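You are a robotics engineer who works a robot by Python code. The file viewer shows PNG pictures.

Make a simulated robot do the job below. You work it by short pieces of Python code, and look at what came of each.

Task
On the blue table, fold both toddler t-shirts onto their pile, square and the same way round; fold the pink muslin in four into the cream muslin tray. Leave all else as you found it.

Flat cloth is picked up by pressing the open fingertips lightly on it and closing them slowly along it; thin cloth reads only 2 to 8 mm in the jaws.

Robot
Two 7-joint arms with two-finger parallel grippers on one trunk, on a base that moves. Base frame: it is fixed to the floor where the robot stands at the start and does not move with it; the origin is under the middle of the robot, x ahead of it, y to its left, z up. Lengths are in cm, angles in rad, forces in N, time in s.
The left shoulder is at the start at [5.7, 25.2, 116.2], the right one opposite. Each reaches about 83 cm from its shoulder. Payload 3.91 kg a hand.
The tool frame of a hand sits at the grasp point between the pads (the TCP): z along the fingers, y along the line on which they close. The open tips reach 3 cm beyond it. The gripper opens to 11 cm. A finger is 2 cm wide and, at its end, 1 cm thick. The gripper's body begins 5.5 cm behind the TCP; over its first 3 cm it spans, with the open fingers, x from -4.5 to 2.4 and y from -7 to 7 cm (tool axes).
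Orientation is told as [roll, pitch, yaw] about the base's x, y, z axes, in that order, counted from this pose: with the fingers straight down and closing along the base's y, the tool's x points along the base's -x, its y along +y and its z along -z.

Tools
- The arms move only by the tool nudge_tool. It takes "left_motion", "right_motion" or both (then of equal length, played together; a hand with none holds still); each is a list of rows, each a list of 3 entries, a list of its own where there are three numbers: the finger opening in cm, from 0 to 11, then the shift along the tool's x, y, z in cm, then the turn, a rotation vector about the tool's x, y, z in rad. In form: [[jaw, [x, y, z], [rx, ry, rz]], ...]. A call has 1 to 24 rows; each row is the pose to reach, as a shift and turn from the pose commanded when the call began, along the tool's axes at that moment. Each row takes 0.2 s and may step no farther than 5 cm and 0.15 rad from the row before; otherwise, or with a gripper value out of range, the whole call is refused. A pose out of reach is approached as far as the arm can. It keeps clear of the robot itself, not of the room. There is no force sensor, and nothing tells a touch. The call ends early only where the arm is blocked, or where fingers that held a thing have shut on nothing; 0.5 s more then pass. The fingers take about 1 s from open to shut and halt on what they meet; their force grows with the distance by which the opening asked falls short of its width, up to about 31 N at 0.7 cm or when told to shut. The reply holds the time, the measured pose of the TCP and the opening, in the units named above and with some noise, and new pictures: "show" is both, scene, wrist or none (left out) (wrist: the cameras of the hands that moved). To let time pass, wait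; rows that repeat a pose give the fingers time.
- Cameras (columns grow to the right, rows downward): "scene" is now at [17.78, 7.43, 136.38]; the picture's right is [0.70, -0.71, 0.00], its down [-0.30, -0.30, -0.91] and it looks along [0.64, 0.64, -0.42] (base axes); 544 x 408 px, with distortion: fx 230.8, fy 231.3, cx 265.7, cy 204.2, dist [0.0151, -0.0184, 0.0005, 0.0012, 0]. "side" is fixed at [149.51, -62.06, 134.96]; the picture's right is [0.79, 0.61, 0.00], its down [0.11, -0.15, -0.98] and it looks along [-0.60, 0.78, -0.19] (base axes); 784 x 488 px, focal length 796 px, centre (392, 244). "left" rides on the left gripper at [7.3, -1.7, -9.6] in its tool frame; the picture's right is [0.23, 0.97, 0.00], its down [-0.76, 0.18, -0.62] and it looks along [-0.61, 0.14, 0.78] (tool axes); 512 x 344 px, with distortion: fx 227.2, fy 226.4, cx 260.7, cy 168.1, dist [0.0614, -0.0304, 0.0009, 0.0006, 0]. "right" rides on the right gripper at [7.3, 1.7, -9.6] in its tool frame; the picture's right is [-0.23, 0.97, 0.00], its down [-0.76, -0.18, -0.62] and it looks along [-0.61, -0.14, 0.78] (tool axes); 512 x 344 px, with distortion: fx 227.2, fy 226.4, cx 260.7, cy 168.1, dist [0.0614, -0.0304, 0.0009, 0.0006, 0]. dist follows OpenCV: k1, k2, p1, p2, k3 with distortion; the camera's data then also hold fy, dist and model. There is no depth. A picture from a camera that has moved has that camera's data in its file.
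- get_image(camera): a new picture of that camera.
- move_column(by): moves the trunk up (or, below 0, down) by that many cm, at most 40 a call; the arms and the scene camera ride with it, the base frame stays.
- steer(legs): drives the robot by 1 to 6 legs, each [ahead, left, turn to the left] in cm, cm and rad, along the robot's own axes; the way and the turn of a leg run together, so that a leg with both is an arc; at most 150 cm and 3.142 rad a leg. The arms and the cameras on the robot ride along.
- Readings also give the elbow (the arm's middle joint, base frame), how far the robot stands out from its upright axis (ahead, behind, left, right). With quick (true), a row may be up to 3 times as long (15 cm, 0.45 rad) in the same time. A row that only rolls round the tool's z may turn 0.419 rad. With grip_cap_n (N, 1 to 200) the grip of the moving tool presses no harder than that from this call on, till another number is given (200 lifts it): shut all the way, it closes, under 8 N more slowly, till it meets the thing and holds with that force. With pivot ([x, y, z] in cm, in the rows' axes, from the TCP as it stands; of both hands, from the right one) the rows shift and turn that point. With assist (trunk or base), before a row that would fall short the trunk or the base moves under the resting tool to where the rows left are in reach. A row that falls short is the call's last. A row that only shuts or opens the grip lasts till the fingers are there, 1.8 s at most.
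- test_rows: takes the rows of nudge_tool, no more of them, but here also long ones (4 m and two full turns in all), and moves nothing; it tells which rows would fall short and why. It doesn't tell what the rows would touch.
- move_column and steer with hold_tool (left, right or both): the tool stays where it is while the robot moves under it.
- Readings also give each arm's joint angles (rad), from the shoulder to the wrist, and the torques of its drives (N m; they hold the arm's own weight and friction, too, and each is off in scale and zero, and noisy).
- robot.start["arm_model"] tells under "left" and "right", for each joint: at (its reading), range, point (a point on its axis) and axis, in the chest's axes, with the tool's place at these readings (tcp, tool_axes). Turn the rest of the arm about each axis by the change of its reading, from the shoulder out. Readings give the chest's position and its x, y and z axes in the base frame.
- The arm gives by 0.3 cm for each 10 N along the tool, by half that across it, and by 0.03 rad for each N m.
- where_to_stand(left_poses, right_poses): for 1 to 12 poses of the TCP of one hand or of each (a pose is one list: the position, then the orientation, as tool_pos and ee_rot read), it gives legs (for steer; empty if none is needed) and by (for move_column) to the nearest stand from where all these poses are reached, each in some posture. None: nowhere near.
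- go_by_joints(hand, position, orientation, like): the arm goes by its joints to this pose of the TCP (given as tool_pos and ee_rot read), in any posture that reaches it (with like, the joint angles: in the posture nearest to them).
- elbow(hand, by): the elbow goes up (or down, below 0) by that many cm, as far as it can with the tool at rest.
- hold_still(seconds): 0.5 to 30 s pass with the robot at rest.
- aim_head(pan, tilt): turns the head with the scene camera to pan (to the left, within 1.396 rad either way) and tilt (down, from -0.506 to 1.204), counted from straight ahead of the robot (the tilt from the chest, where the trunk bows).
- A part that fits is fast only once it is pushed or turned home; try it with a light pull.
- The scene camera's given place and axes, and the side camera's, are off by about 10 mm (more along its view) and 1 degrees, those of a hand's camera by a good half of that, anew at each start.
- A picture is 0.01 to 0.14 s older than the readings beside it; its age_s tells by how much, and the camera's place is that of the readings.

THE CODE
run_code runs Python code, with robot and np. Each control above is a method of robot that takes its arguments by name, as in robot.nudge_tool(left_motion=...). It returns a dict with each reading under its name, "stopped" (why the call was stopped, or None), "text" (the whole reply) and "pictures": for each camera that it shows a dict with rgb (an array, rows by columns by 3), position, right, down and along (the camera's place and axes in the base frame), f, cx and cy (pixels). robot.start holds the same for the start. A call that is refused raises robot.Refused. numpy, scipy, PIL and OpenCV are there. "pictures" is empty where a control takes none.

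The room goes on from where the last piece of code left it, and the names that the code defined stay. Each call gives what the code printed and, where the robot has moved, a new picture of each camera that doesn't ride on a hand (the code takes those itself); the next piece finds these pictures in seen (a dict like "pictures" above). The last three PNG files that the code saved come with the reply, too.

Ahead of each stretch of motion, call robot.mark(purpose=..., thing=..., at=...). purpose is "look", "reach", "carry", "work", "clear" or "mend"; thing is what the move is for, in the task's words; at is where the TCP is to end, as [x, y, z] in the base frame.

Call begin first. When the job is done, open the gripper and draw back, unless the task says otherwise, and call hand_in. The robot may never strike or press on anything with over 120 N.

Request:
begin()

```text
The code runs in /workdir/runs/start0.
clock: 0.0
left_tool_pos: [31.68, 44.69, 121.63]
left_ee_rot: [0.003, 0.005, 0.005]
left_gripper_width: 11.0
left_joint angles: [0.73, 2.046, 0.152, 1.962, 2.189, -1.806, 0.431]
left_joint torques: [6.61, 11.27, 6.68, -4.97, 0.07, 0.01, -0.04]
left_elbow: [3.9, 54.59, 131.9]
right_tool_pos: [36.34, 4.79, 128.86]
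right_ee_rot: [-0.005, -0.005, 0.006]
right_gripper_width: 11.0
right_joint angles: [2.599, 0.03, -1.299, 1.375, -1.002, 1.927, -1.613]
right_joint torques: [13.45, 4.96, 6.77, -2.19, -0.1, 0.06, 0.16]
right_elbow: [32.69, -23.31, 135.81]
trunk travel left (down, up): [-42.3, 9.1]
robot x, y, heading: [-0.09, -0.23, -0.001]
stands out: [42.0, 28.0, 62.0, 31.0]
chest position: [3.92, 0.01, 116.99]
chest axes: [[0.9113, 0.0, -0.4117], [0.0, 1.0, 0.0], [0.4117, 0.0, 0.9113]]
head pan, tilt: [0.778, 0.438]
at 0 s; pictures: scene, side
```

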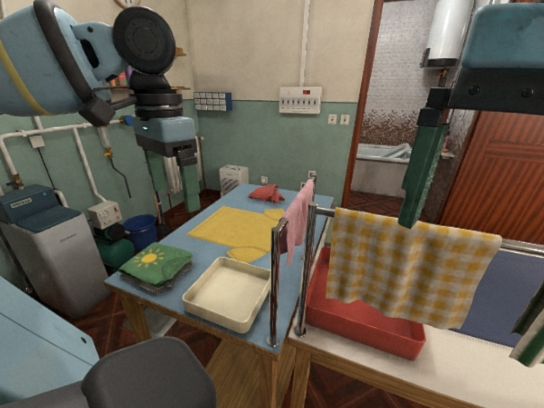

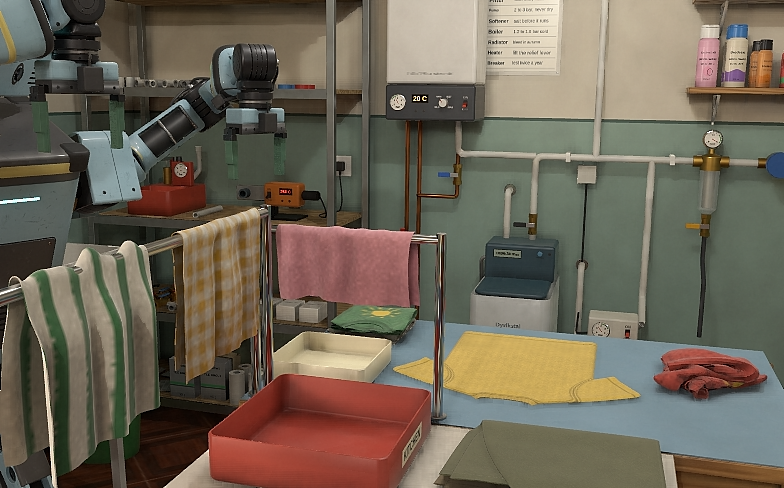

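```python
from PIL import Image
import cv2, json
s=robot.start
print(s.keys())
for k,p in s['pictures'].items():
    print(k,{a:b for a,b in p.items() if a!='rgb'})
def save(rgb,name,box=None,z=2):
    im=Image.fromarray(np.asarray(rgb).astype(np.uint8))
    if box: im=im.crop(box)
    im=im.resize((int(im.width*z),int(im.height*z)),Image.BICUBIC)
    im.save(name)
save(s['pictures']['scene']['rgb'],'a.png',(80,150,400,400),4)
save(s['pictures']['side']['rgb'],'b.png',(240,200,784,488),2.5)
print(s['arm_model'])
print(s['text'])
```

```text
dict_keys(['stopped', 'text', 'clock', 'left_tool_pos', 'left_ee_rot', 'left_gripper_width', 'left_joint angles', 'left_joint torques', 'left_elbow', 'right_tool_pos', 'right_ee_rot', 'right_gripper_width', 'right_joint angles', 'right_joint torques', 'right_elbow', 'trunk travel left (down, up)', 'robot x, y, heading', 'stands out', 'chest position', 'chest axes', 'head pan, tilt', 'pictures', 'arm_model'])
scene {'position': array([ 17.78,   7.43, 136.38]), 'right': array([ 0.7021, -0.7121,  0.    ]), 'down': array([-0.3023, -0.2981, -0.9054]), 'along': array([ 0.6447,  0.6356, -0.4246]), 'f': 230.8, 'cx': 265.7, 'cy': 204.2, 'fy': 231.3, 'dist': array([ 0.0151, -0.0184,  0.0005,  0.0012,  0.    ]), 'model': 'radial', 'age_s': 0.038}
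right {'position': array([ 29.04,   6.55, 138.5 ]), 'right': array([ 0.2225,  0.9749, -0.0046]), 'down': array([ 0.7598, -0.1704,  0.6273]), 'along': array([ 0.6109, -0.1431, -0.7787]), 'f': 227.2, 'cx': 260.7, 'cy': 168.1, 'fy': 226.4, 'dist': array([ 0.0614, -0.0304,  0.0009,  0.0006,  0.    ]), 'model': 'radial', 'age_s': 0.038}
left {'position': array([ 24.47,  42.99, 131.34]), 'right': array([-0.232 ,  0.9727,  0.0036]), 'down': array([0.7641, 0.1798, 0.6195]), 'along': array([ 0.602 ,  0.1465, -0.785 ]), 'f': 227.2, 'cx': 260.7, 'cy': 168.1, 'fy': 226.4, 'dist': array([ 0.0614, -0.0304,  0.0009,  0.0006,  0.    ]), 'model': 'radial', 'age_s': 0.049}
side {'position': array([149.51, -62.06, 134.96]), 'right': array([0.7907, 0.6122, 0.    ]), 'down': array([ 0.1138, -0.147 , -0.9826]), 'along': array([-0.6015,  0.7769, -0.1859]), 'f': 795.9, 'cx': 392.0, 'cy': 244.0, 'age_s': 0.077}
{'left': {'at': [0.7299, 2.045, 0.15202, 1.96123, 2.18882, -1.80694, 0.4311], 'range': [[-1.15192, 2.96706], [-0.40143, 2.56563], [-2.56563, 2.56563], [0.03491, 2.51327], [-2.86234, 2.86234], [-2.00713, 2.00713], [-3.00197, 3.00197]], 'point': [[2.0, 18.2, 0.0], [2.0, 25.2, 0.0], [-1.04, 34.08, 3.4], [-6.19, 54.6, 13.6], [0.72, 53.03, 21.05], [15.63, 44.62, 33.02], [17.87, 44.64, 27.99]], 'axis': [[0.0, -1.0, 0.0], [0.7452, 0.0, 0.6668], [0.3045, -0.8896, -0.3403], [0.6993, 0.4514, -0.5543], [-0.714, 0.4025, -0.5729], [-0.3762, -0.9106, -0.1709], [-0.4071, -0.0033, 0.9134]], 'slides': [False, False, False, False, False, False, False], 'tcp': [23.37, 44.69, 15.66], 'tool_axes': [[-0.9134, -0.0051, -0.4071], [-0.006, 1.0, 0.0009], [0.4071, 0.0033, -0.9134]]}, 'right': {'at': [2.59914, 0.0295, -1.29835, 1.37462, -1.0013, 1.92649, -1.61321], 'range': [[-1.15192, 2.96706], [-0.40143, 2.56563],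 [-2.56563, 2.56563], [0.03491, 2.51327], [-2.86234, 2.86234], [-2.00713, 2.00713], [-3.00197, 3.00197]], 'point': [[2.0, -18.2, 0.0], [2.0, -25.2, 0.0], [7.15, -25.49, 8.55], [18.53, -23.29, 28.98], [19.08, -14.72, 34.62], [16.76, 4.89, 41.45], [19.05, 4.86, 36.45]], 'axis': [[0.0, -1.0, 0.0], [0.8565, 0.0, -0.5162], [0.516, -0.0295, 0.8561], [-0.829, -0.2689, 0.4904], [-0.111, 0.9385, 0.327], [-0.9086, 0.0374, -0.416], [0.4161, -0.005, -0.9093]], 'slides': [False, False, False, False, False, False, False], 'tcp': [24.66, 4.79, 24.17], 'tool_axes': [[-0.9093, -0.005, -0.4161], [-0.0024, 1.0, -0.0066], [0.4161, -0.005, -0.9093]]}}
clock: 0.0
left_tool_pos: [31.68, 44.69, 121.63]
left_ee_rot: [0.003, 0.005, 0.005]
left_gripper_width: 11.0
left_joint angles: [0.73, 2.046, 0.152, 1.962, 2.189, -1.806, 0.431]
left_joint torques: [6.61, 11.27, 6.68, -4.97, 0.07, 0.01, -0.04]
left_elbow: [3.9, 54.59, 131.9]
right_tool_pos: [36.34, 4.79, 128.86]
right_ee_rot: [-0.005, -0.005, 0.006]
right_gripper_width: 11.0
right_joint angles: [2.599, 0.03, -1.299, 1.375, -1.002, 1.927, -1.613]
right_joint torques: [13.45, 4.96, 6.77, -2.19, -0.1, 0.06, 0.16]
right_elbow: [32.69, -23.31, 135.81]
trunk travel left (down, up): [-42.3, 9.1]
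robot x, y, heading: [-0.09, -0.23, -0.001]
stands out: [42.0, 28.0, 62.0, 31.0]
chest position: [3.92, 0.01, 116.99]
chest axes: [[0.9113, 0.0, -0.4117], [0.0, 1.0, 0.0], [0.4117, 0.0, 0.9113]]
head pan, tilt: [0.778, 0.438]
at 0 s; pictures: a.png, b.png
```

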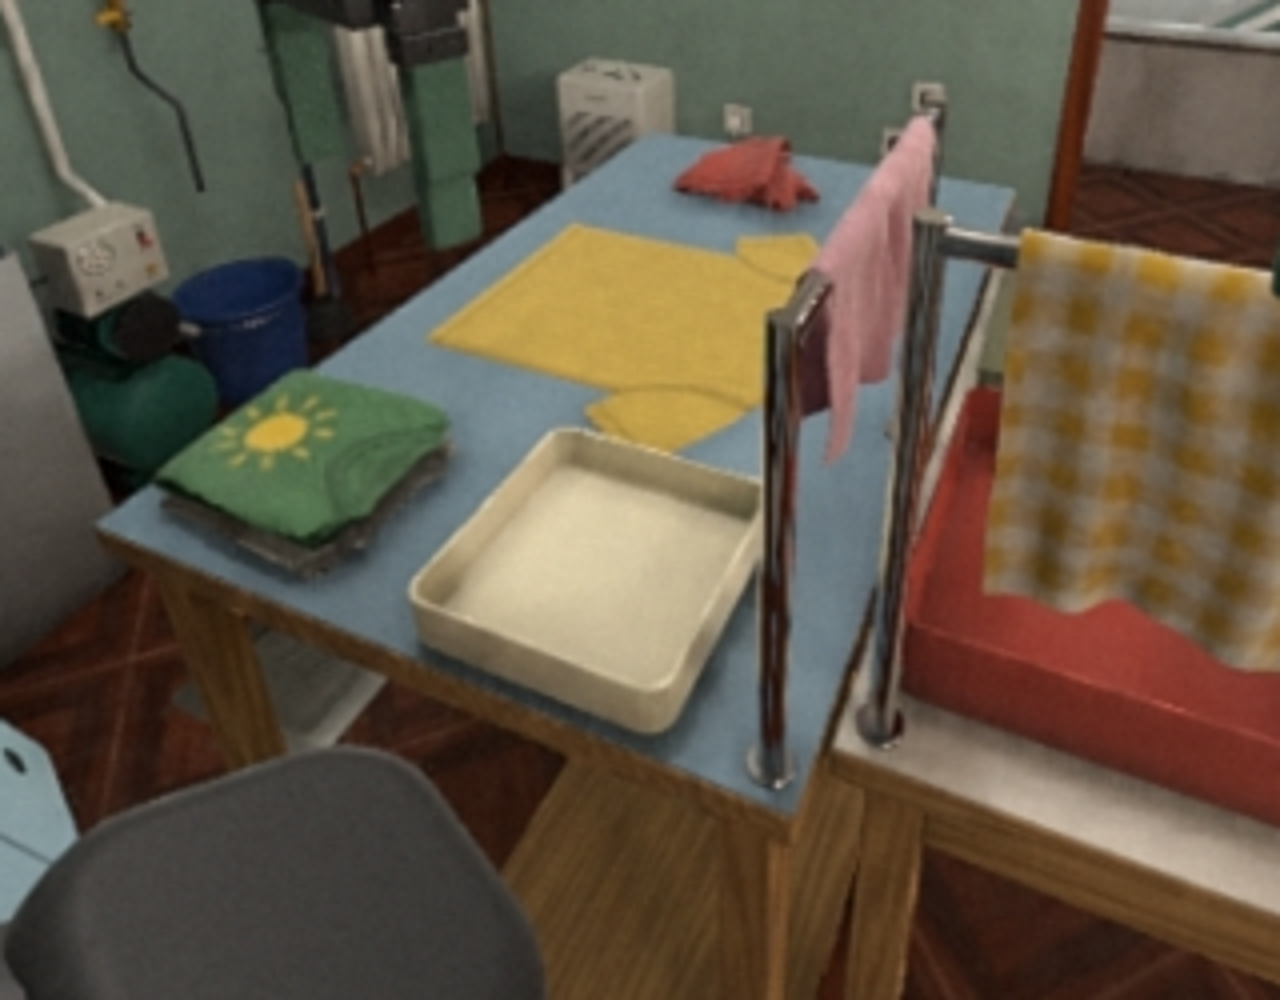

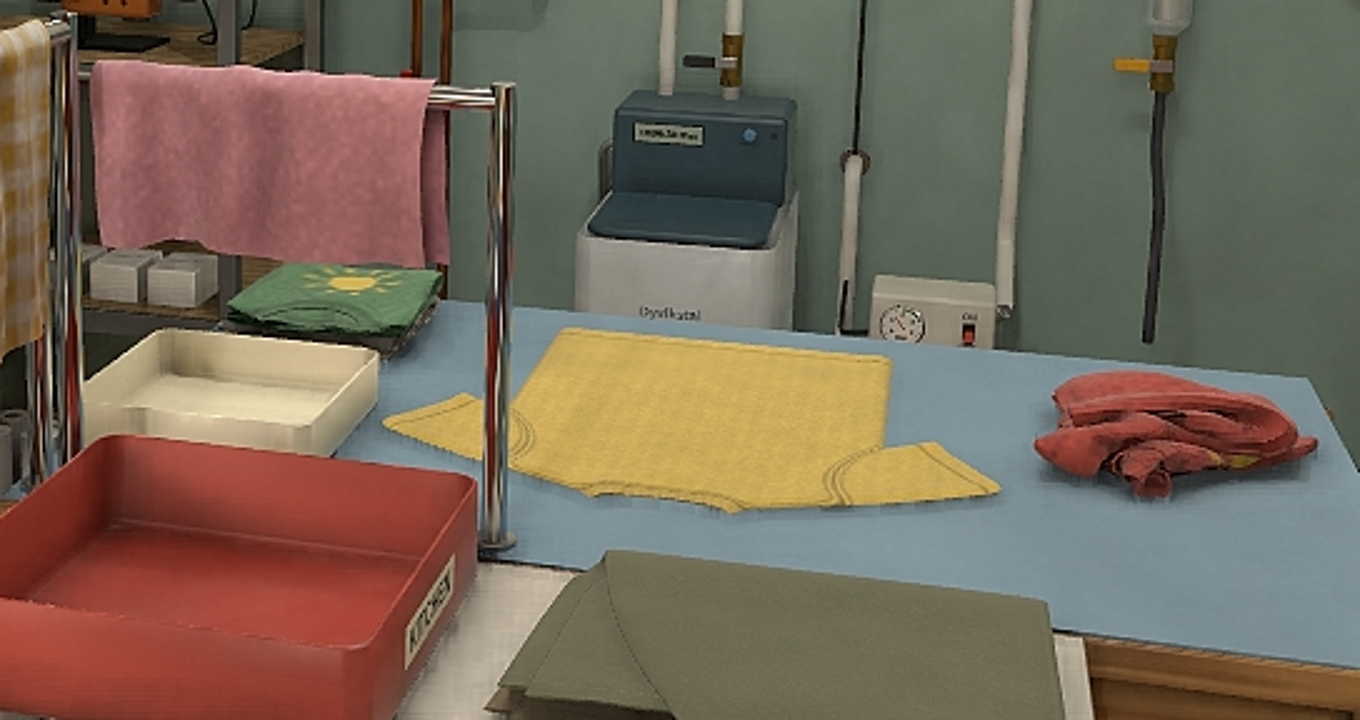

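```python
save(s['pictures']['left']['rgb'],'a.png',None,2.5)
save(s['pictures']['right']['rgb'],'b.png',None,2.5)
save(s['pictures']['scene']['rgb'],'c.png',None,2.5)
```

```text
at 0 s; pictures: a.png, b.png, c.png
```

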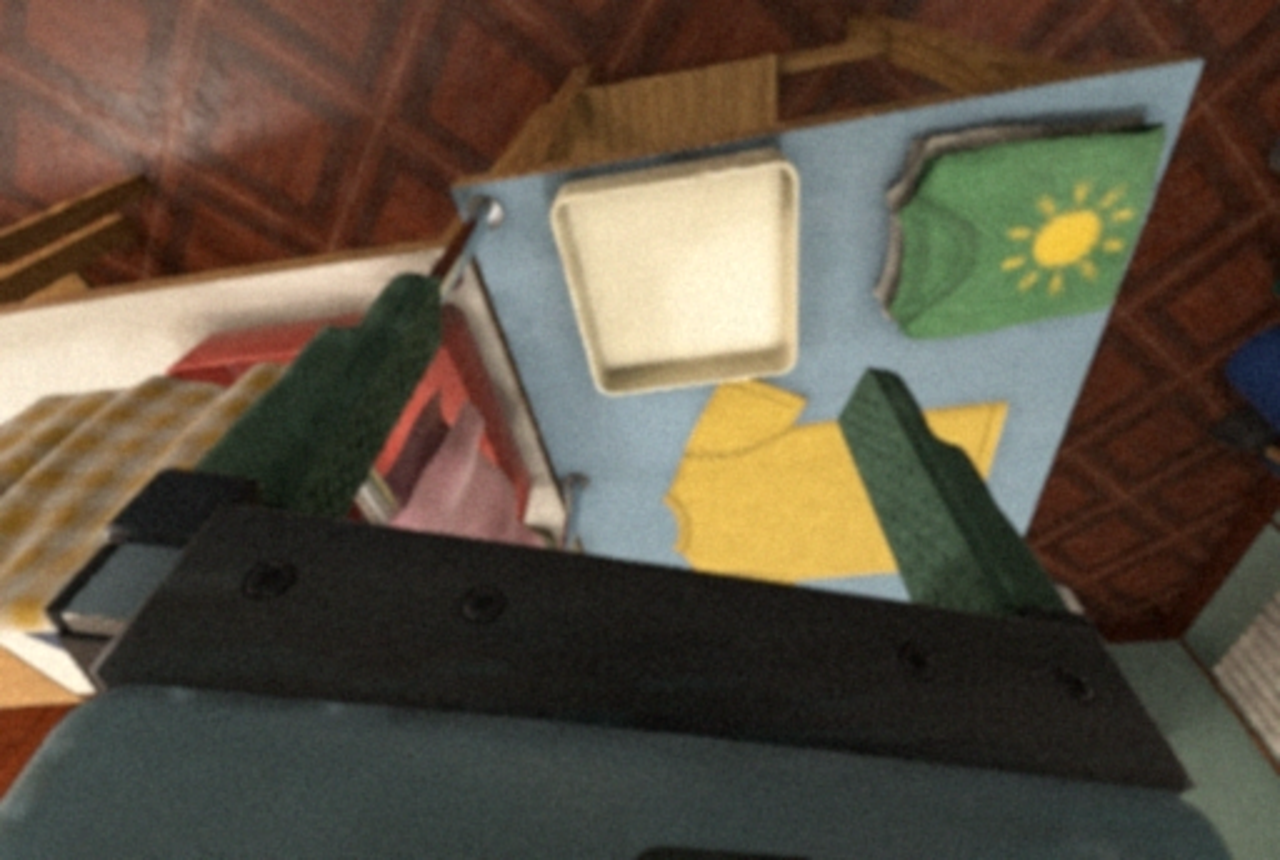

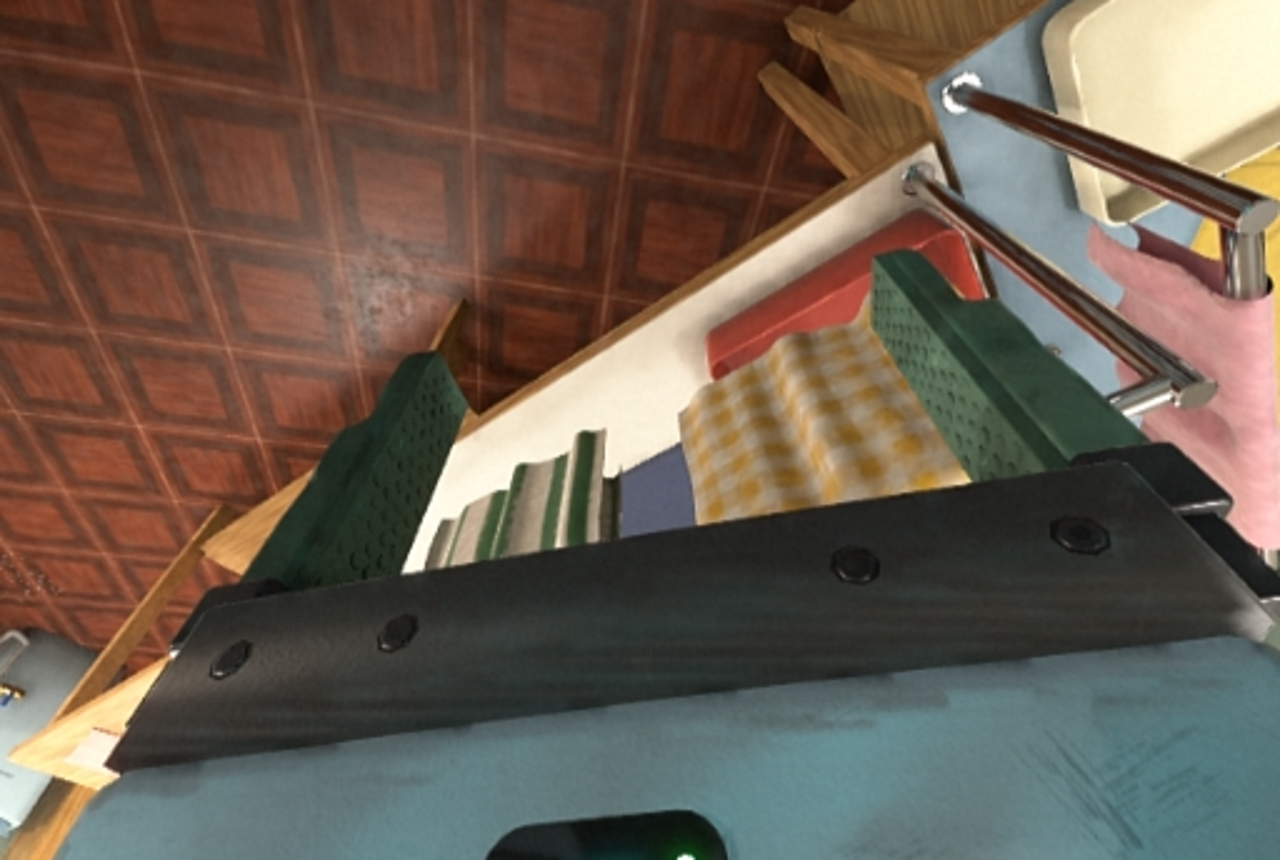

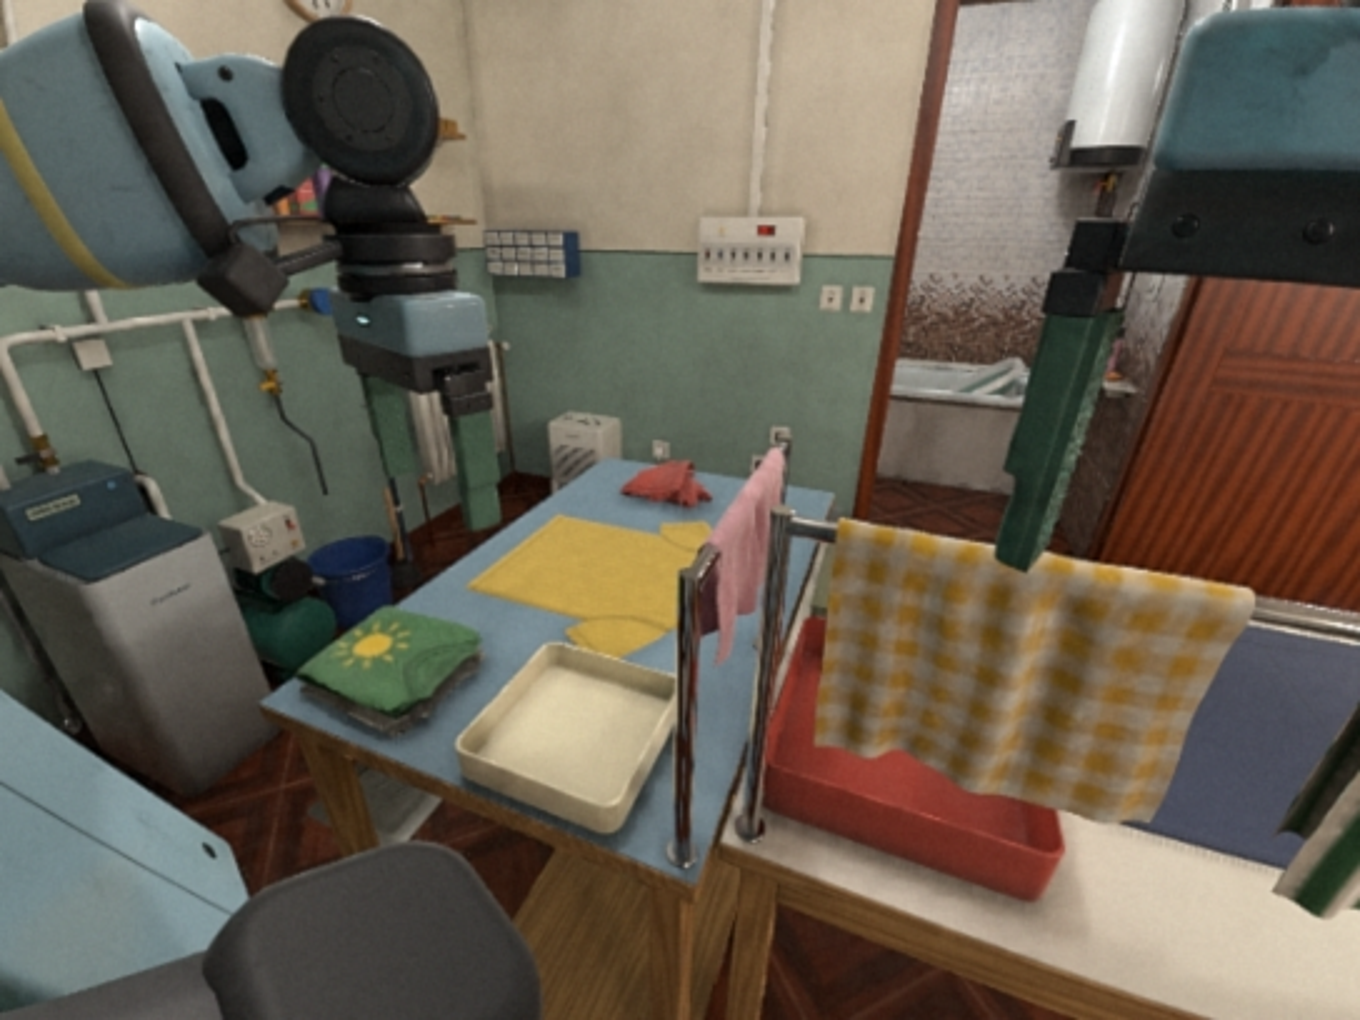

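```python
from scipy.spatial.transform import Rotation as Rot
def Kof(p): return np.array([[p['f'],0,p['cx']],[0,p.get('fy',p['f']),p['cy']],[0,0,1.]])
def Dof(p): return np.array(p.get('dist',np.zeros(5)),float)
def Rof(p): return np.array([p['right'],p['down'],p['along']],float)
def ray(p,u,v):
    n=cv2.undistortPoints(np.array([[[u,v]]],float),Kof(p),Dof(p))[0,0]
    d=Rof(p).T@np.array([n[0],n[1],1.]); return np.array(p['position'],float),d/np.linalg.norm(d)
def onz(p,u,v,z):
    o,d=ray(p,u,v); return o+d*(z-o[2])/d[2]
def proj(p,X):
    X=np.atleast_2d(np.array(X,float)); c=(X-np.array(p['position']))@Rof(p).T
    return cv2.projectPoints(c,np.zeros(3),np.zeros(3),Kof(p),Dof(p))[0][:,0]
def tri(obs):
    A=np.zeros((3,3));b=np.zeros(3);rs=[]
    for p,u,v in obs:
        o,d=ray(p,u,v);M=np.eye(3)-np.outer(d,d);A+=M;b+=M@o;rs.append((o,M))
    X=np.linalg.solve(A,b); return X.round(1),[round(float(np.linalg.norm(M@(X-o))),1) for o,M in rs]
P=s['pictures'];sc,sd,lc,rc=P['scene'],P['side'],P['left'],P['right']
A=lambda x,y:(sc,80+x/4,150+y/4)
B=lambda x,y:(sd,240+x/2.5,200+y/2.5)
L=lambda x,y:(lc,x/2.5,y/2.5)
R_=lambda x,y:(rc,x/2.5,y/2.5)
print('hem near',tri([A(432,340),B(562,328),L(1007,403)]))
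print('hem far',tri([A(575,224),B(890,357)]))
print('sleeve near tip',tri([A(585,410),B(470,394),L(806,400)]))
print('sleeve far',tri([A(737,238),B(935,442)]),tri([A(812,235),B(1001,489)]))
print('table near right',tri([A(790,820),L(453,185),R_(925,80)]))
print('table near left',tri([A(98,527),L(1203,58)]))
print('table far left',tri([A(648,134),B(1308,378)]))
print('post1 foot',tri([A(770,765),L(487,210),R_(962,93)]))
print('post1 top',tri([A(782,315),R_(1258,215)]))
print('post2 top',tri([A(935,98),B(505,86)]))
print('post2 foot',tri([L(573,482),B(497,541)]))
print('sun',tri([A(275,432),B(347,283),L(1066,238)]))
print('other post top',tri([A(932,215),R_(1195,393),B(62,18)]))
```

```text
hem near (array([53.4, 90.2, 80.9]), [1.7, 0.6, 1.3])
hem far (array([ 81.3, 101.4,  81.5]), [1.5, 1.5])
sleeve near tip (array([57.8, 68.7, 80.9]), [1.4, 0.4, 1.2])
sleeve far (array([93.3, 82.6, 81.7]), [1.5, 1.5]) (array([101. ,  76.4,  81.6]), [1.5, 1.5])
table near right (array([43.6, 29.3, 79.1]), [1.6, 0.7, 1.4])
table near left (array([21.2, 80.5, 85.1]), [0.4, 0.4])
table far left (array([111.5, 122.1,  80.7]), [1.9, 1.9])
post1 foot (array([45.2, 32.4, 79.4]), [1.6, 0.9, 1.2])
post1 top (array([ 41.6,  27.8, 116.7]), [0.9, 0.9])
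post2 top (array([ 77.4,  45. , 113.2]), [1.0, 1.0])
post2 foot (array([76.2, 45.4, 79.8]), [0.3, 0.3])
sun (array([34.7, 81.3, 84.2]), [1.5, 0.8, 0.9])
other post top (array([ 52. ,  28.8, 116.5]), [1.4, 1.4, 0.3])
at 0 s; pictures: none, as the robot has not moved
```

```python
for n,(x,y) in dict(soft1=(195,795),soft2=(282,735),soft3=(75,735),pump=(290,672),pump2=(335,640),bucket=(360,628),corner=(512,472),heater=(560,492),leg=(385,845)).items():
    print(n,onz(sc,x/2.5,y/2.5,0).round(1))
print('softener top corners',tri([(sc,88/2.5,585/2.5),B(582,235)]),tri([(sc,207/2.5,535/2.5),B(780,248)]))
for z in (79,80,81):
    print(z,[onz(*o,z).round(1)[:2] for o in [A(790,820),A(98,527),A(648,134),A(1015,187),L(453,185),L(1203,58),B(1308,378)]])
save(sd['rgb'],'a.png',(0,0,400,488),2.5)
```

```text
soft1 [  5.6 175.    0. ]
soft2 [ 28.8 181.9   0. ]
soft3 [-17.2 227.    0. ]
pump [ 39.  211.8   0. ]
pump2 [ 56.3 219.5   0. ]
bucket [ 65.7 220.5   0. ]
corner [197.3 323.1   0. ]
heater [199.6 274.2   0. ]
leg [ 36.6 123.8   0. ]
softener top corners (array([  4.7, 172.7,  66.5]), [1.6, 1.6]) (array([ 28.9, 185.8,  65.5]), [1.3, 1.3])
79 [array([45.2, 30.4]), array([22. , 88.9]), array([117.9, 130.3]), array([142.7,  70.7]), array([43. , 29.8]), array([20.3, 85.6]), array([111.3, 121.3])]
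80 [array([44.7, 30. ]), array([21.9, 87.5]), array([116.2, 128.1]), array([140.5,  69.5]), array([42.7, 30. ]), array([20.4, 84.8]), array([112., 118.])]
81 [array([44.2, 29.6]), array([21.8, 86.1]), array([114.4, 126. ]), array([138.4,  68.4]), array([42.3, 30.3]), array([20.5, 84. ]), array([112.6, 114.7])]
at 0 s; pictures: a.png
```

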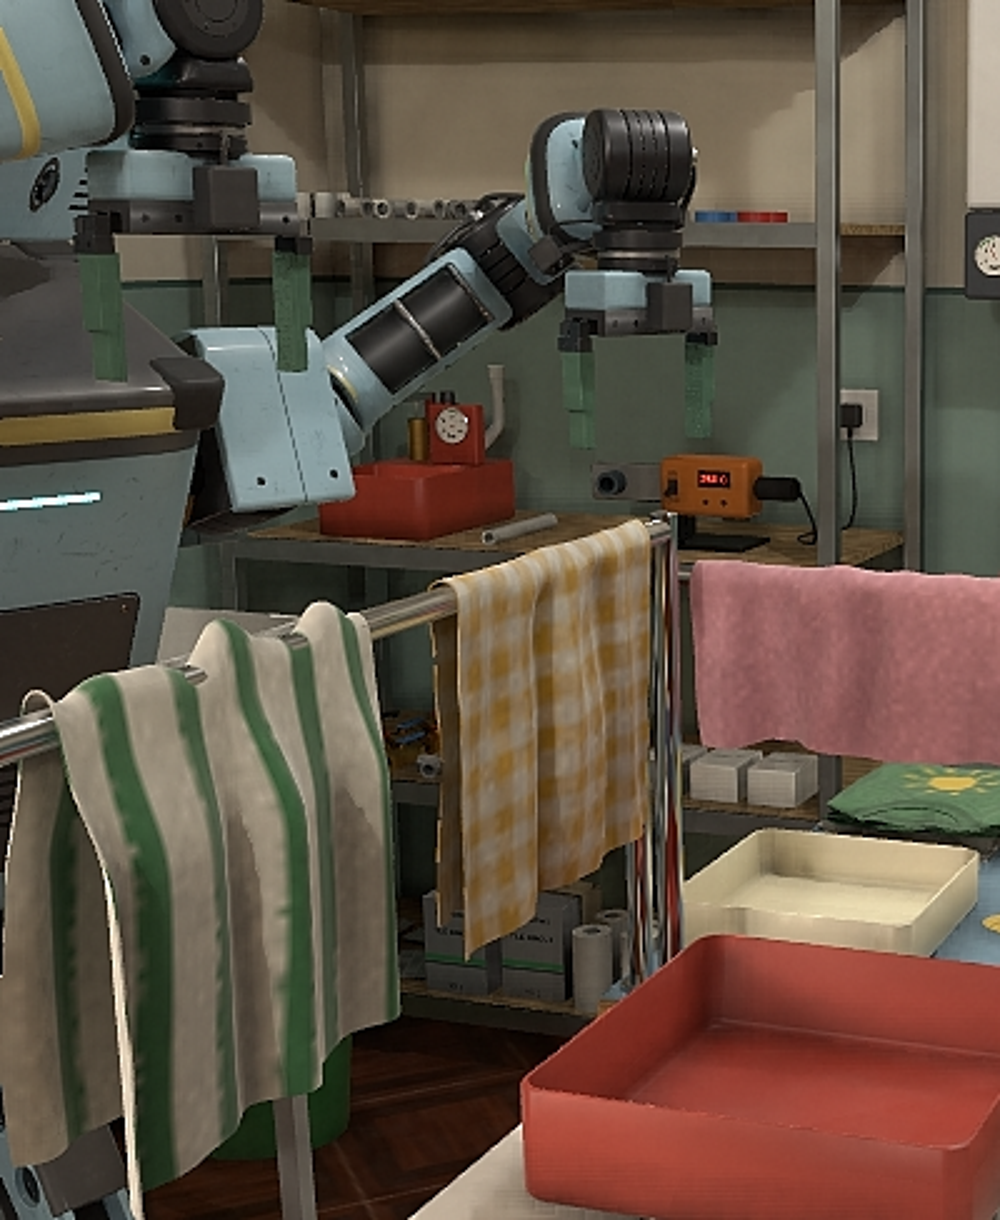

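```python
th=np.radians(23); O=np.array([21,85.]); U=np.array([np.cos(th),np.sin(th)]); V=np.array([-np.sin(th),np.cos(th)])
def uv(X): d=np.array(X[:2])-O; return np.array([d@U,d@V]).round(1)
for n,(x,y,z) in dict(bucket=(300,1160,0),bucketr=(350,1130,0),shelf=(570,1035,8),shelfl=(400,1005,8),shelf0=(570,1035,0),leg=(290,1215,0)).items():
    X=onz(sd,x/2.5,y/2.5,z);print(n,X.round(1),uv(X))
for X in [(0,0),(5.6,175),(28.8,182),(39,212),(65.7,220),(197,323),(199,274),(43.5,30),(113,124),(138,69),(53.4,90.2),(81.3,101.4),(34.7,81.3)]: print(X,uv(X))
save(sd['rgb'],'a.png',(60,300,300,488),5)
```

```text
bucket [-98.4  93.4   0. ] [-106.6   54.4]
bucketr [-101.1  104.     0. ] [-105.    65.2]
shelf [-87.9 136.6   8. ] [-80.1  90.1]
shelfl [-120.2  127.7    8. ] [-113.3   94.4]
shelf0 [-102.9  149.1    0. ] [-89.  107.4]
leg [-84.7  82.7   0. ] [-98.2  39.2]
(0, 0) [-52.5 -70. ]
(5.6, 175) [21.  88.9]
(28.8, 182) [45.1 86.2]
(39, 212) [ 66.2 109.9]
(65.7, 220) [ 93.9 106.8]
(197, 323) [255.  150.3]
(199, 274) [237.7 104.4]
(43.5, 30) [ -0.8 -59.4]
(113, 124) [99.9 -0. ]
(138, 69) [101.4 -60.4]
(53.4, 90.2) [31.9 -7.9]
(81.3, 101.4) [61.9 -8.5]
(34.7, 81.3) [11.2 -8.8]
at 0 s; pictures: a.png
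```

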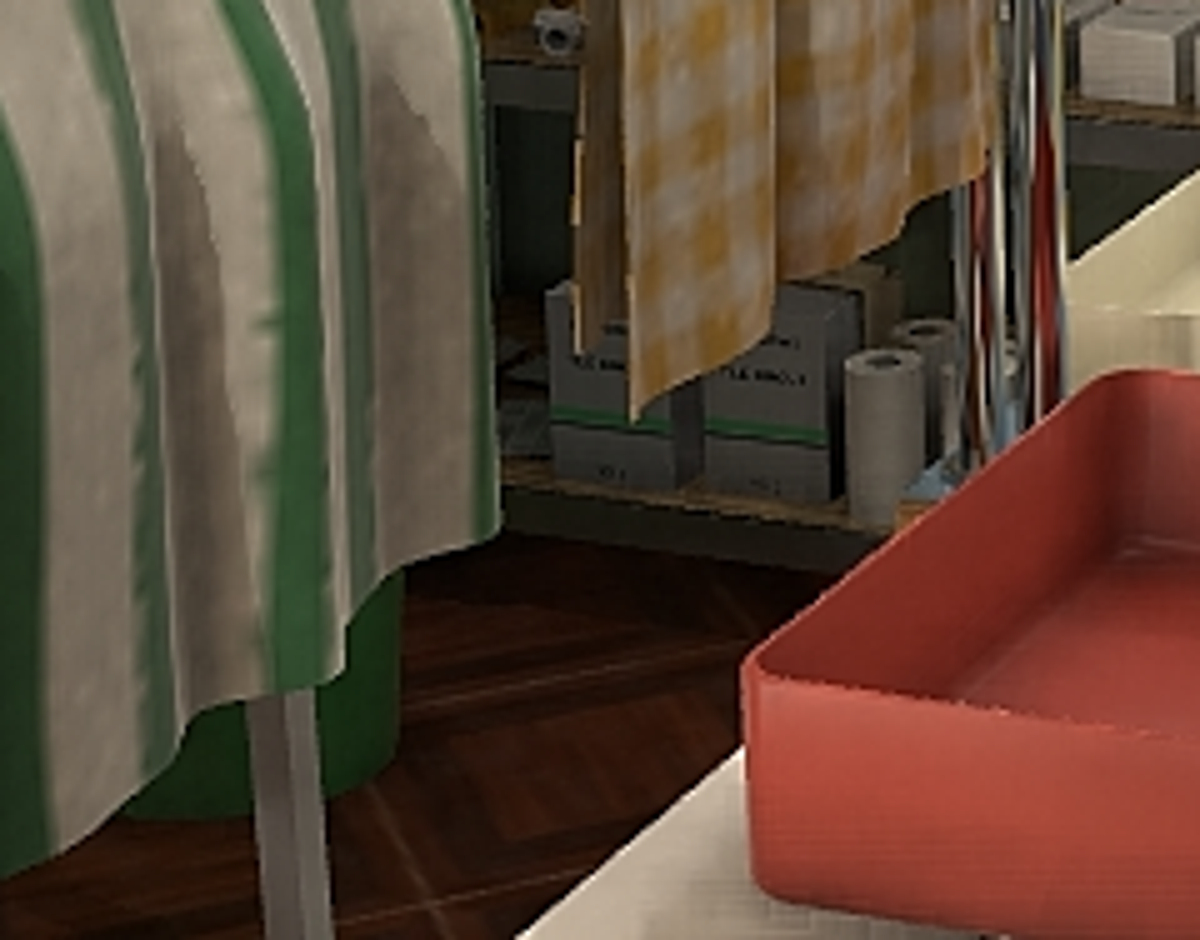

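```python
robot.mark(purpose="look",thing="way round the blue table",at=s['left_tool_pos'])
r=robot.aim_head(pan=1.396,tilt=0.55)
print(r['text'])
save(r['pictures']['scene']['rgb'],'a.png',None,2.5)
```

```text
clock: 1.3
left_tool_pos: [31.68, 44.69, 121.63]
left_ee_rot: [0.003, 0.005, 0.005]
left_gripper_width: 11.0
left_joint angles: [0.73, 2.046, 0.152, 1.962, 2.189, -1.806, 0.431]
left_joint torques: [6.57, 11.64, 7.21, -5.07, 0.05, 0.0, 0.0]
left_elbow: [3.9, 54.59, 131.9]
right_tool_pos: [36.34, 4.79, 128.86]
right_ee_rot: [-0.005, -0.005, 0.006]
right_gripper_width: 11.0
right_joint angles: [2.599, 0.03, -1.299, 1.375, -1.002, 1.927, -1.613]
right_joint torques: [13.53, 4.96, 6.86, -2.44, -0.07, 0.03, 0.19]
right_elbow: [32.69, -23.31, 135.81]
trunk travel left (down, up): [-42.3, 9.1]
robot x, y, heading: [-0.09, -0.23, -0.001]
stands out: [42.0, 28.0, 62.0, 31.0]
chest position: [3.92, 0.01, 116.99]
chest axes: [[0.9113, 0.0, -0.4117], [0.0, 1.0, 0.0], [0.4117, 0.0, 0.9113]]
head pan, tilt: [1.162, 0.506]
cut short: leg 1
at 1 s; pictures: scene, side, a.png
```

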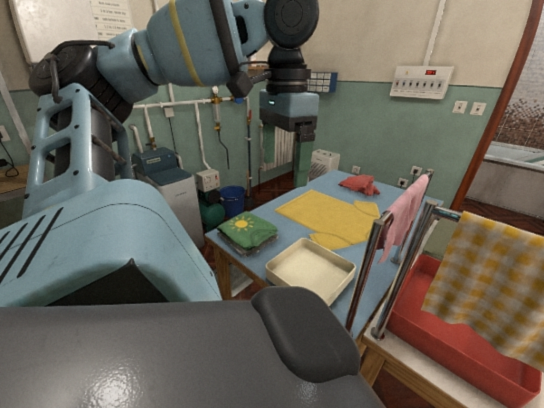

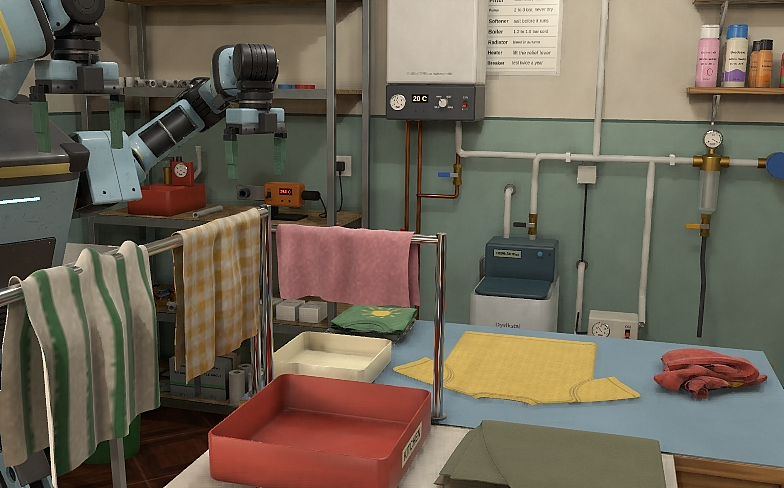

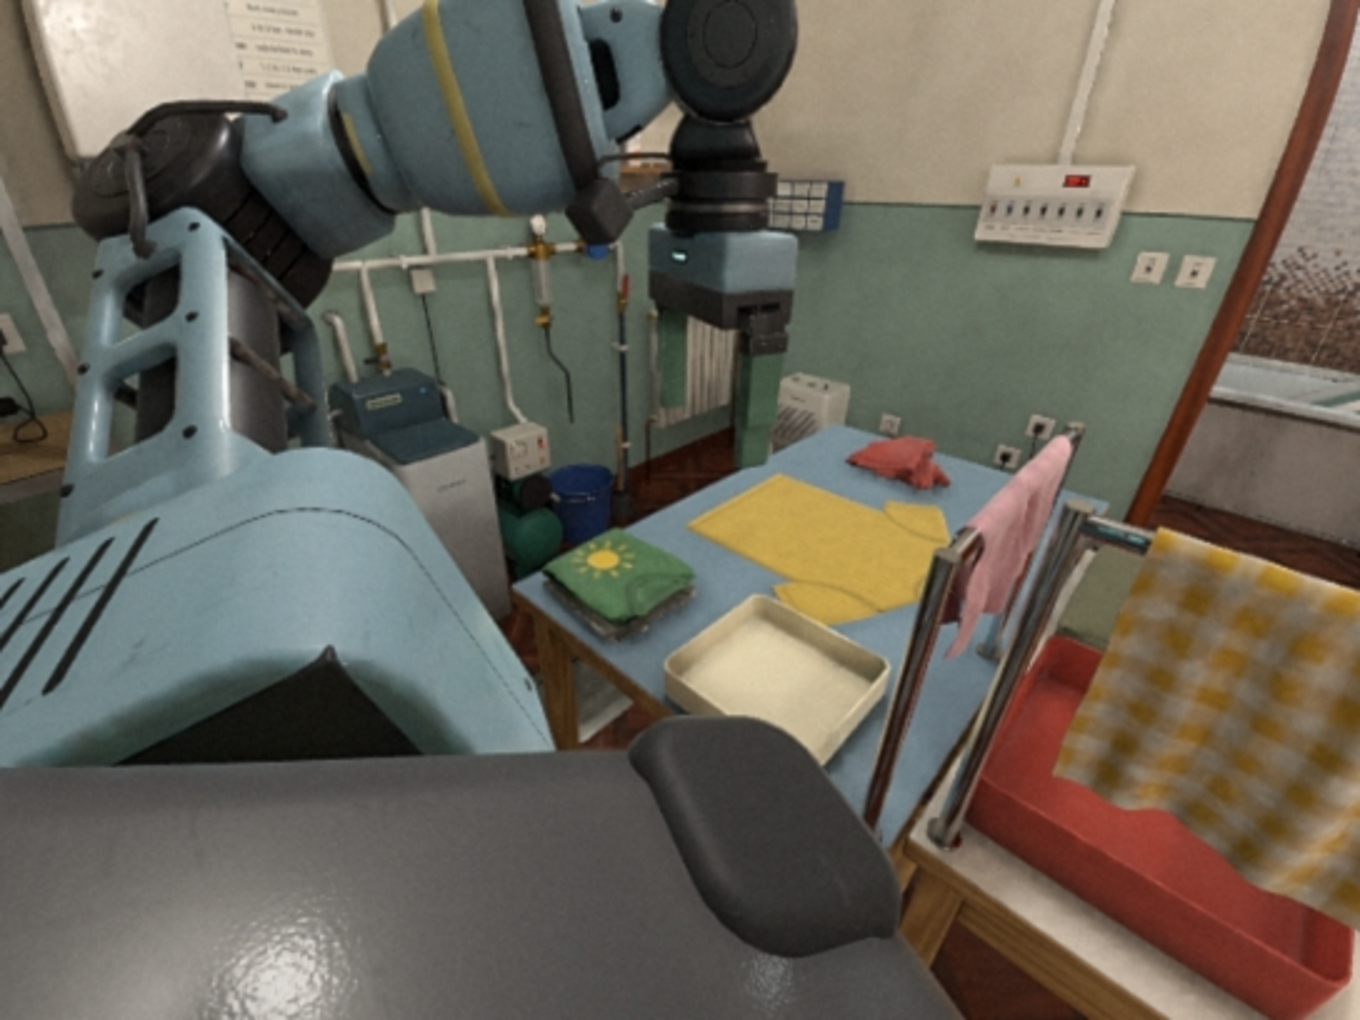

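```python
sc2=r['pictures']['scene']; print({a:b for a,b in sc2.items() if a!='rgb'})
acc=np.mean([robot.get_image(camera='side')['pictures']['side']['rgb'].astype(float) for i in range(6)],0)
g=255*(acc/255)**0.7
save(g,'a.png',(0,200,260,488),4.5)
save(255*(s['pictures']['left']['rgb']/255)**0.7,'b.png',(256,0,512,344),3)
save(255*(sc2['rgb']/255)**0.7,'c.png',(180,200,320,340),6)
```

```text
{'position': array([ 14.39,   9.55, 135.67]), 'right': array([ 0.9178, -0.3971,  0.    ]), 'down': array([-0.1925, -0.4448, -0.8747]), 'along': array([ 0.3474,  0.8028, -0.4847]), 'f': 230.8, 'cx': 265.7, 'cy': 204.2, 'fy': 231.3, 'dist': array([ 0.0151, -0.0184,  0.0005,  0.0012,  0.    ]), 'model': 'radial', 'age_s': 0.029}
at 1 s; pictures: a.png, b.png, c.png
```

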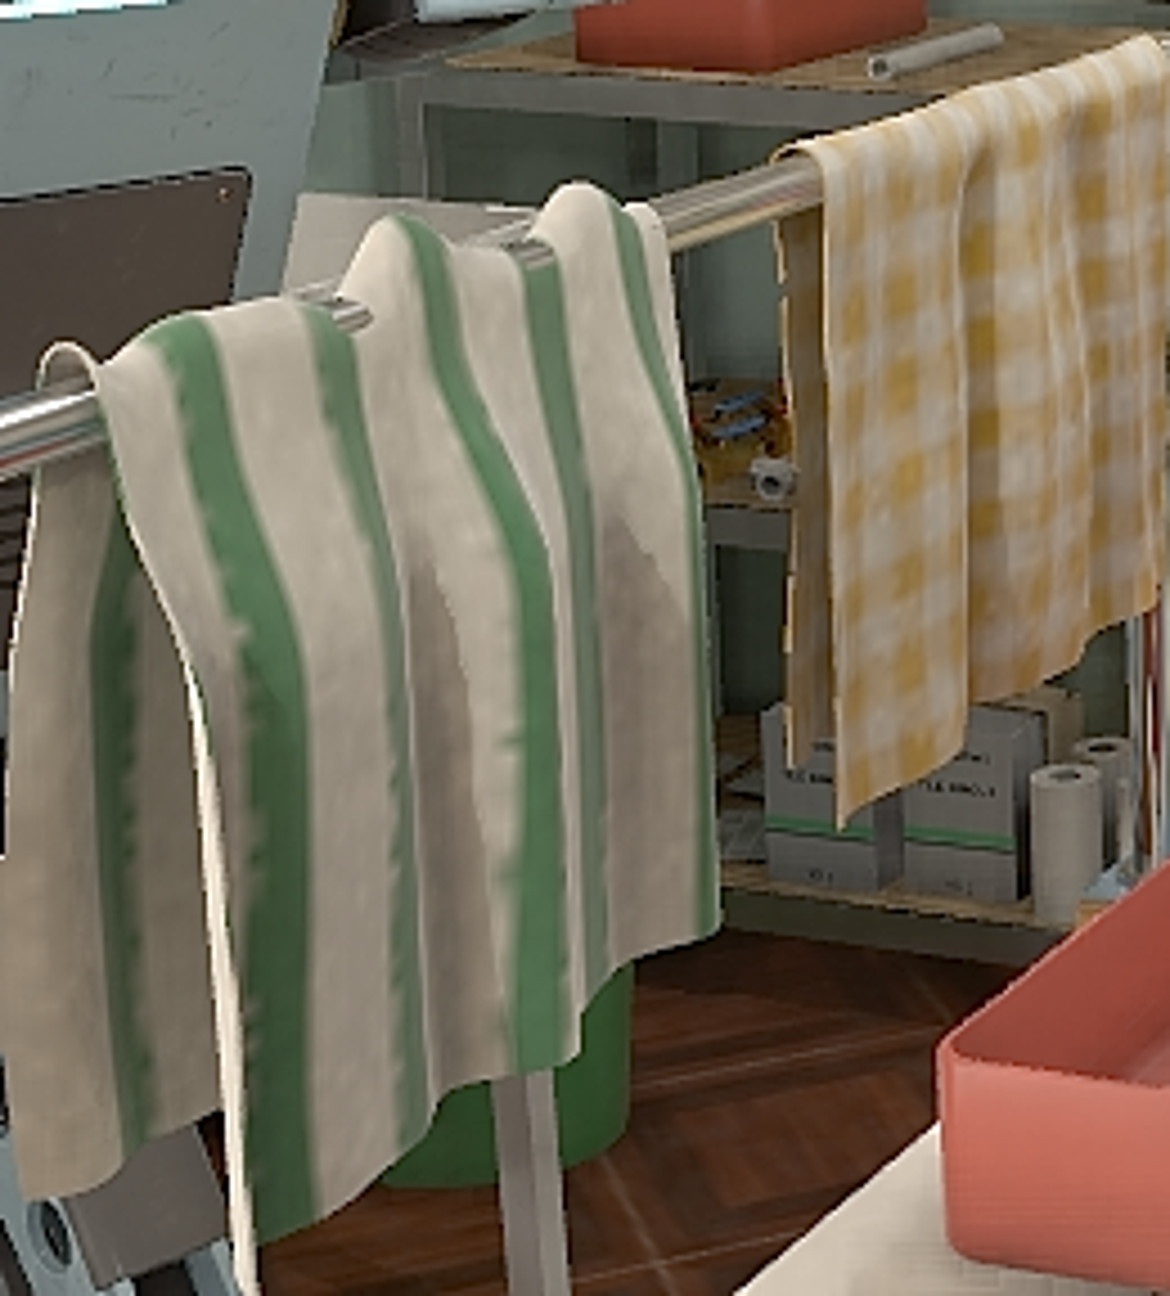

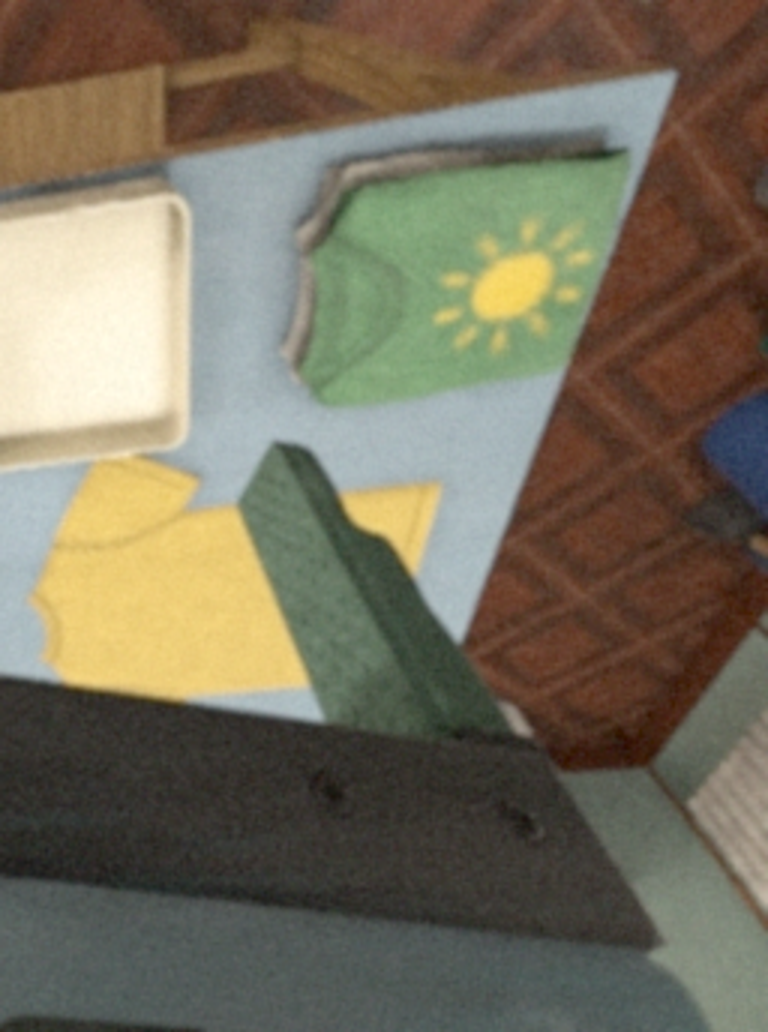

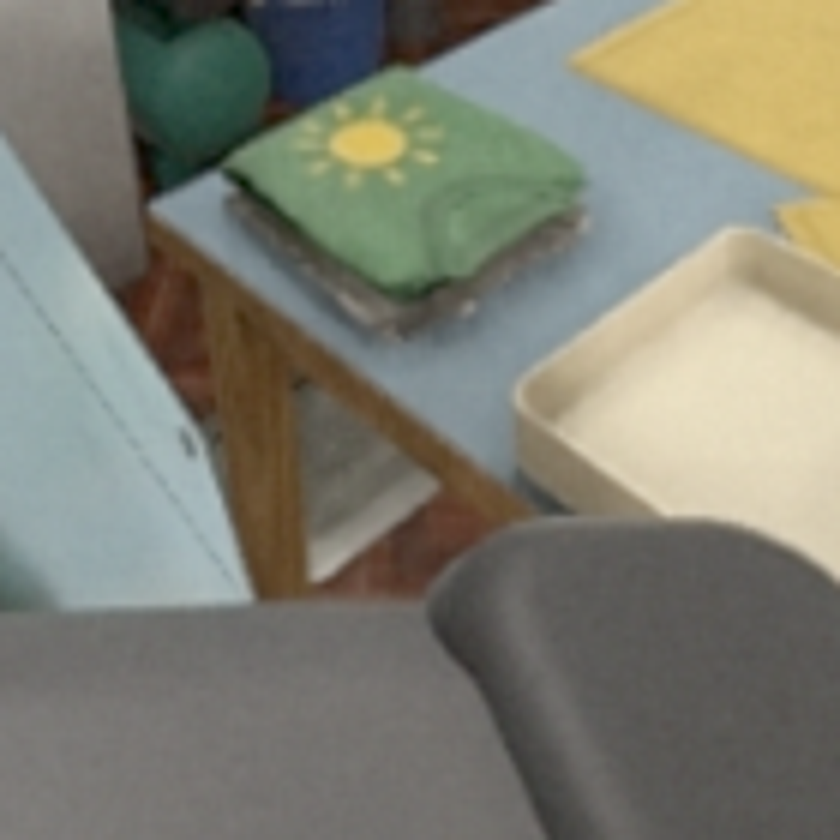

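```python
for o in [A(385,680),A(172,697),A(290,750),A(258,635),(sc2,180+438/6,200+482/6),(sc2,180+310/6,200+582/6),(sc2,180+300/6,200+375/6)]:
    X=onz(*o,0);print(X.round(1),uv(X))
print(tri([A(385,680),(sc2,180+438/6,200+482/6)]))
for z in (80,85,90,95):
    X=onz(sd,535/4.5,200+207/4.5,z);X2=onz(sd,300/4.5,200+194/4.5,z);print(z,uv(X),uv(X2))
save(255*(sc['rgb']/255)**0.6,'c.png',(105,290,195,360),10)
print(robot.where_to_stand(left_poses=[[81.3,101.4,82,0,0,-1.17],[101,76,82,0,0,-1.17]],right_poses=[[53.4,90.2,82,0,0,-1.17],[58,60,82,0,0,-1.17]]))
```

```text
[ 52.3 126.1   0. ] [44.9 25.5]
[ 26. 148.   0.] [29.2 56.1]
[ 36.1 124.8   0. ] [29.4 30.7]
[ 40.7 150.7   0. ] [43.8 52.8]
[ 55.4 128.8   0. ] [48.8 26.8]
[ 36.3 120.6   0. ] [28.  26.8]
[ 44.6 154.3   0. ] [48.8 54.6]
(array([36.7, 73.3, 61.9]), [0.8, 0.8])
80 [-108.9   66. ] [-131.1   66.1]
85 [-93.5  43.1] [-113.7   43.2]
90 [-78.   20.2] [-96.2  20.3]
95 [-62.6  -2.6] [-78.7  -2.6]
{'stopped': None, 'text': 'legs: [[45.0, 112.5, 0.0], [0.0, 0.0, -1.047]]\nby: 0.0', 'legs': [[45.0, 112.5, 0.0], [0.0, 0.0, -1.047]], 'by': 0.0, 'pictures': {}}
at 1 s; pictures: scene, side, c.png
```

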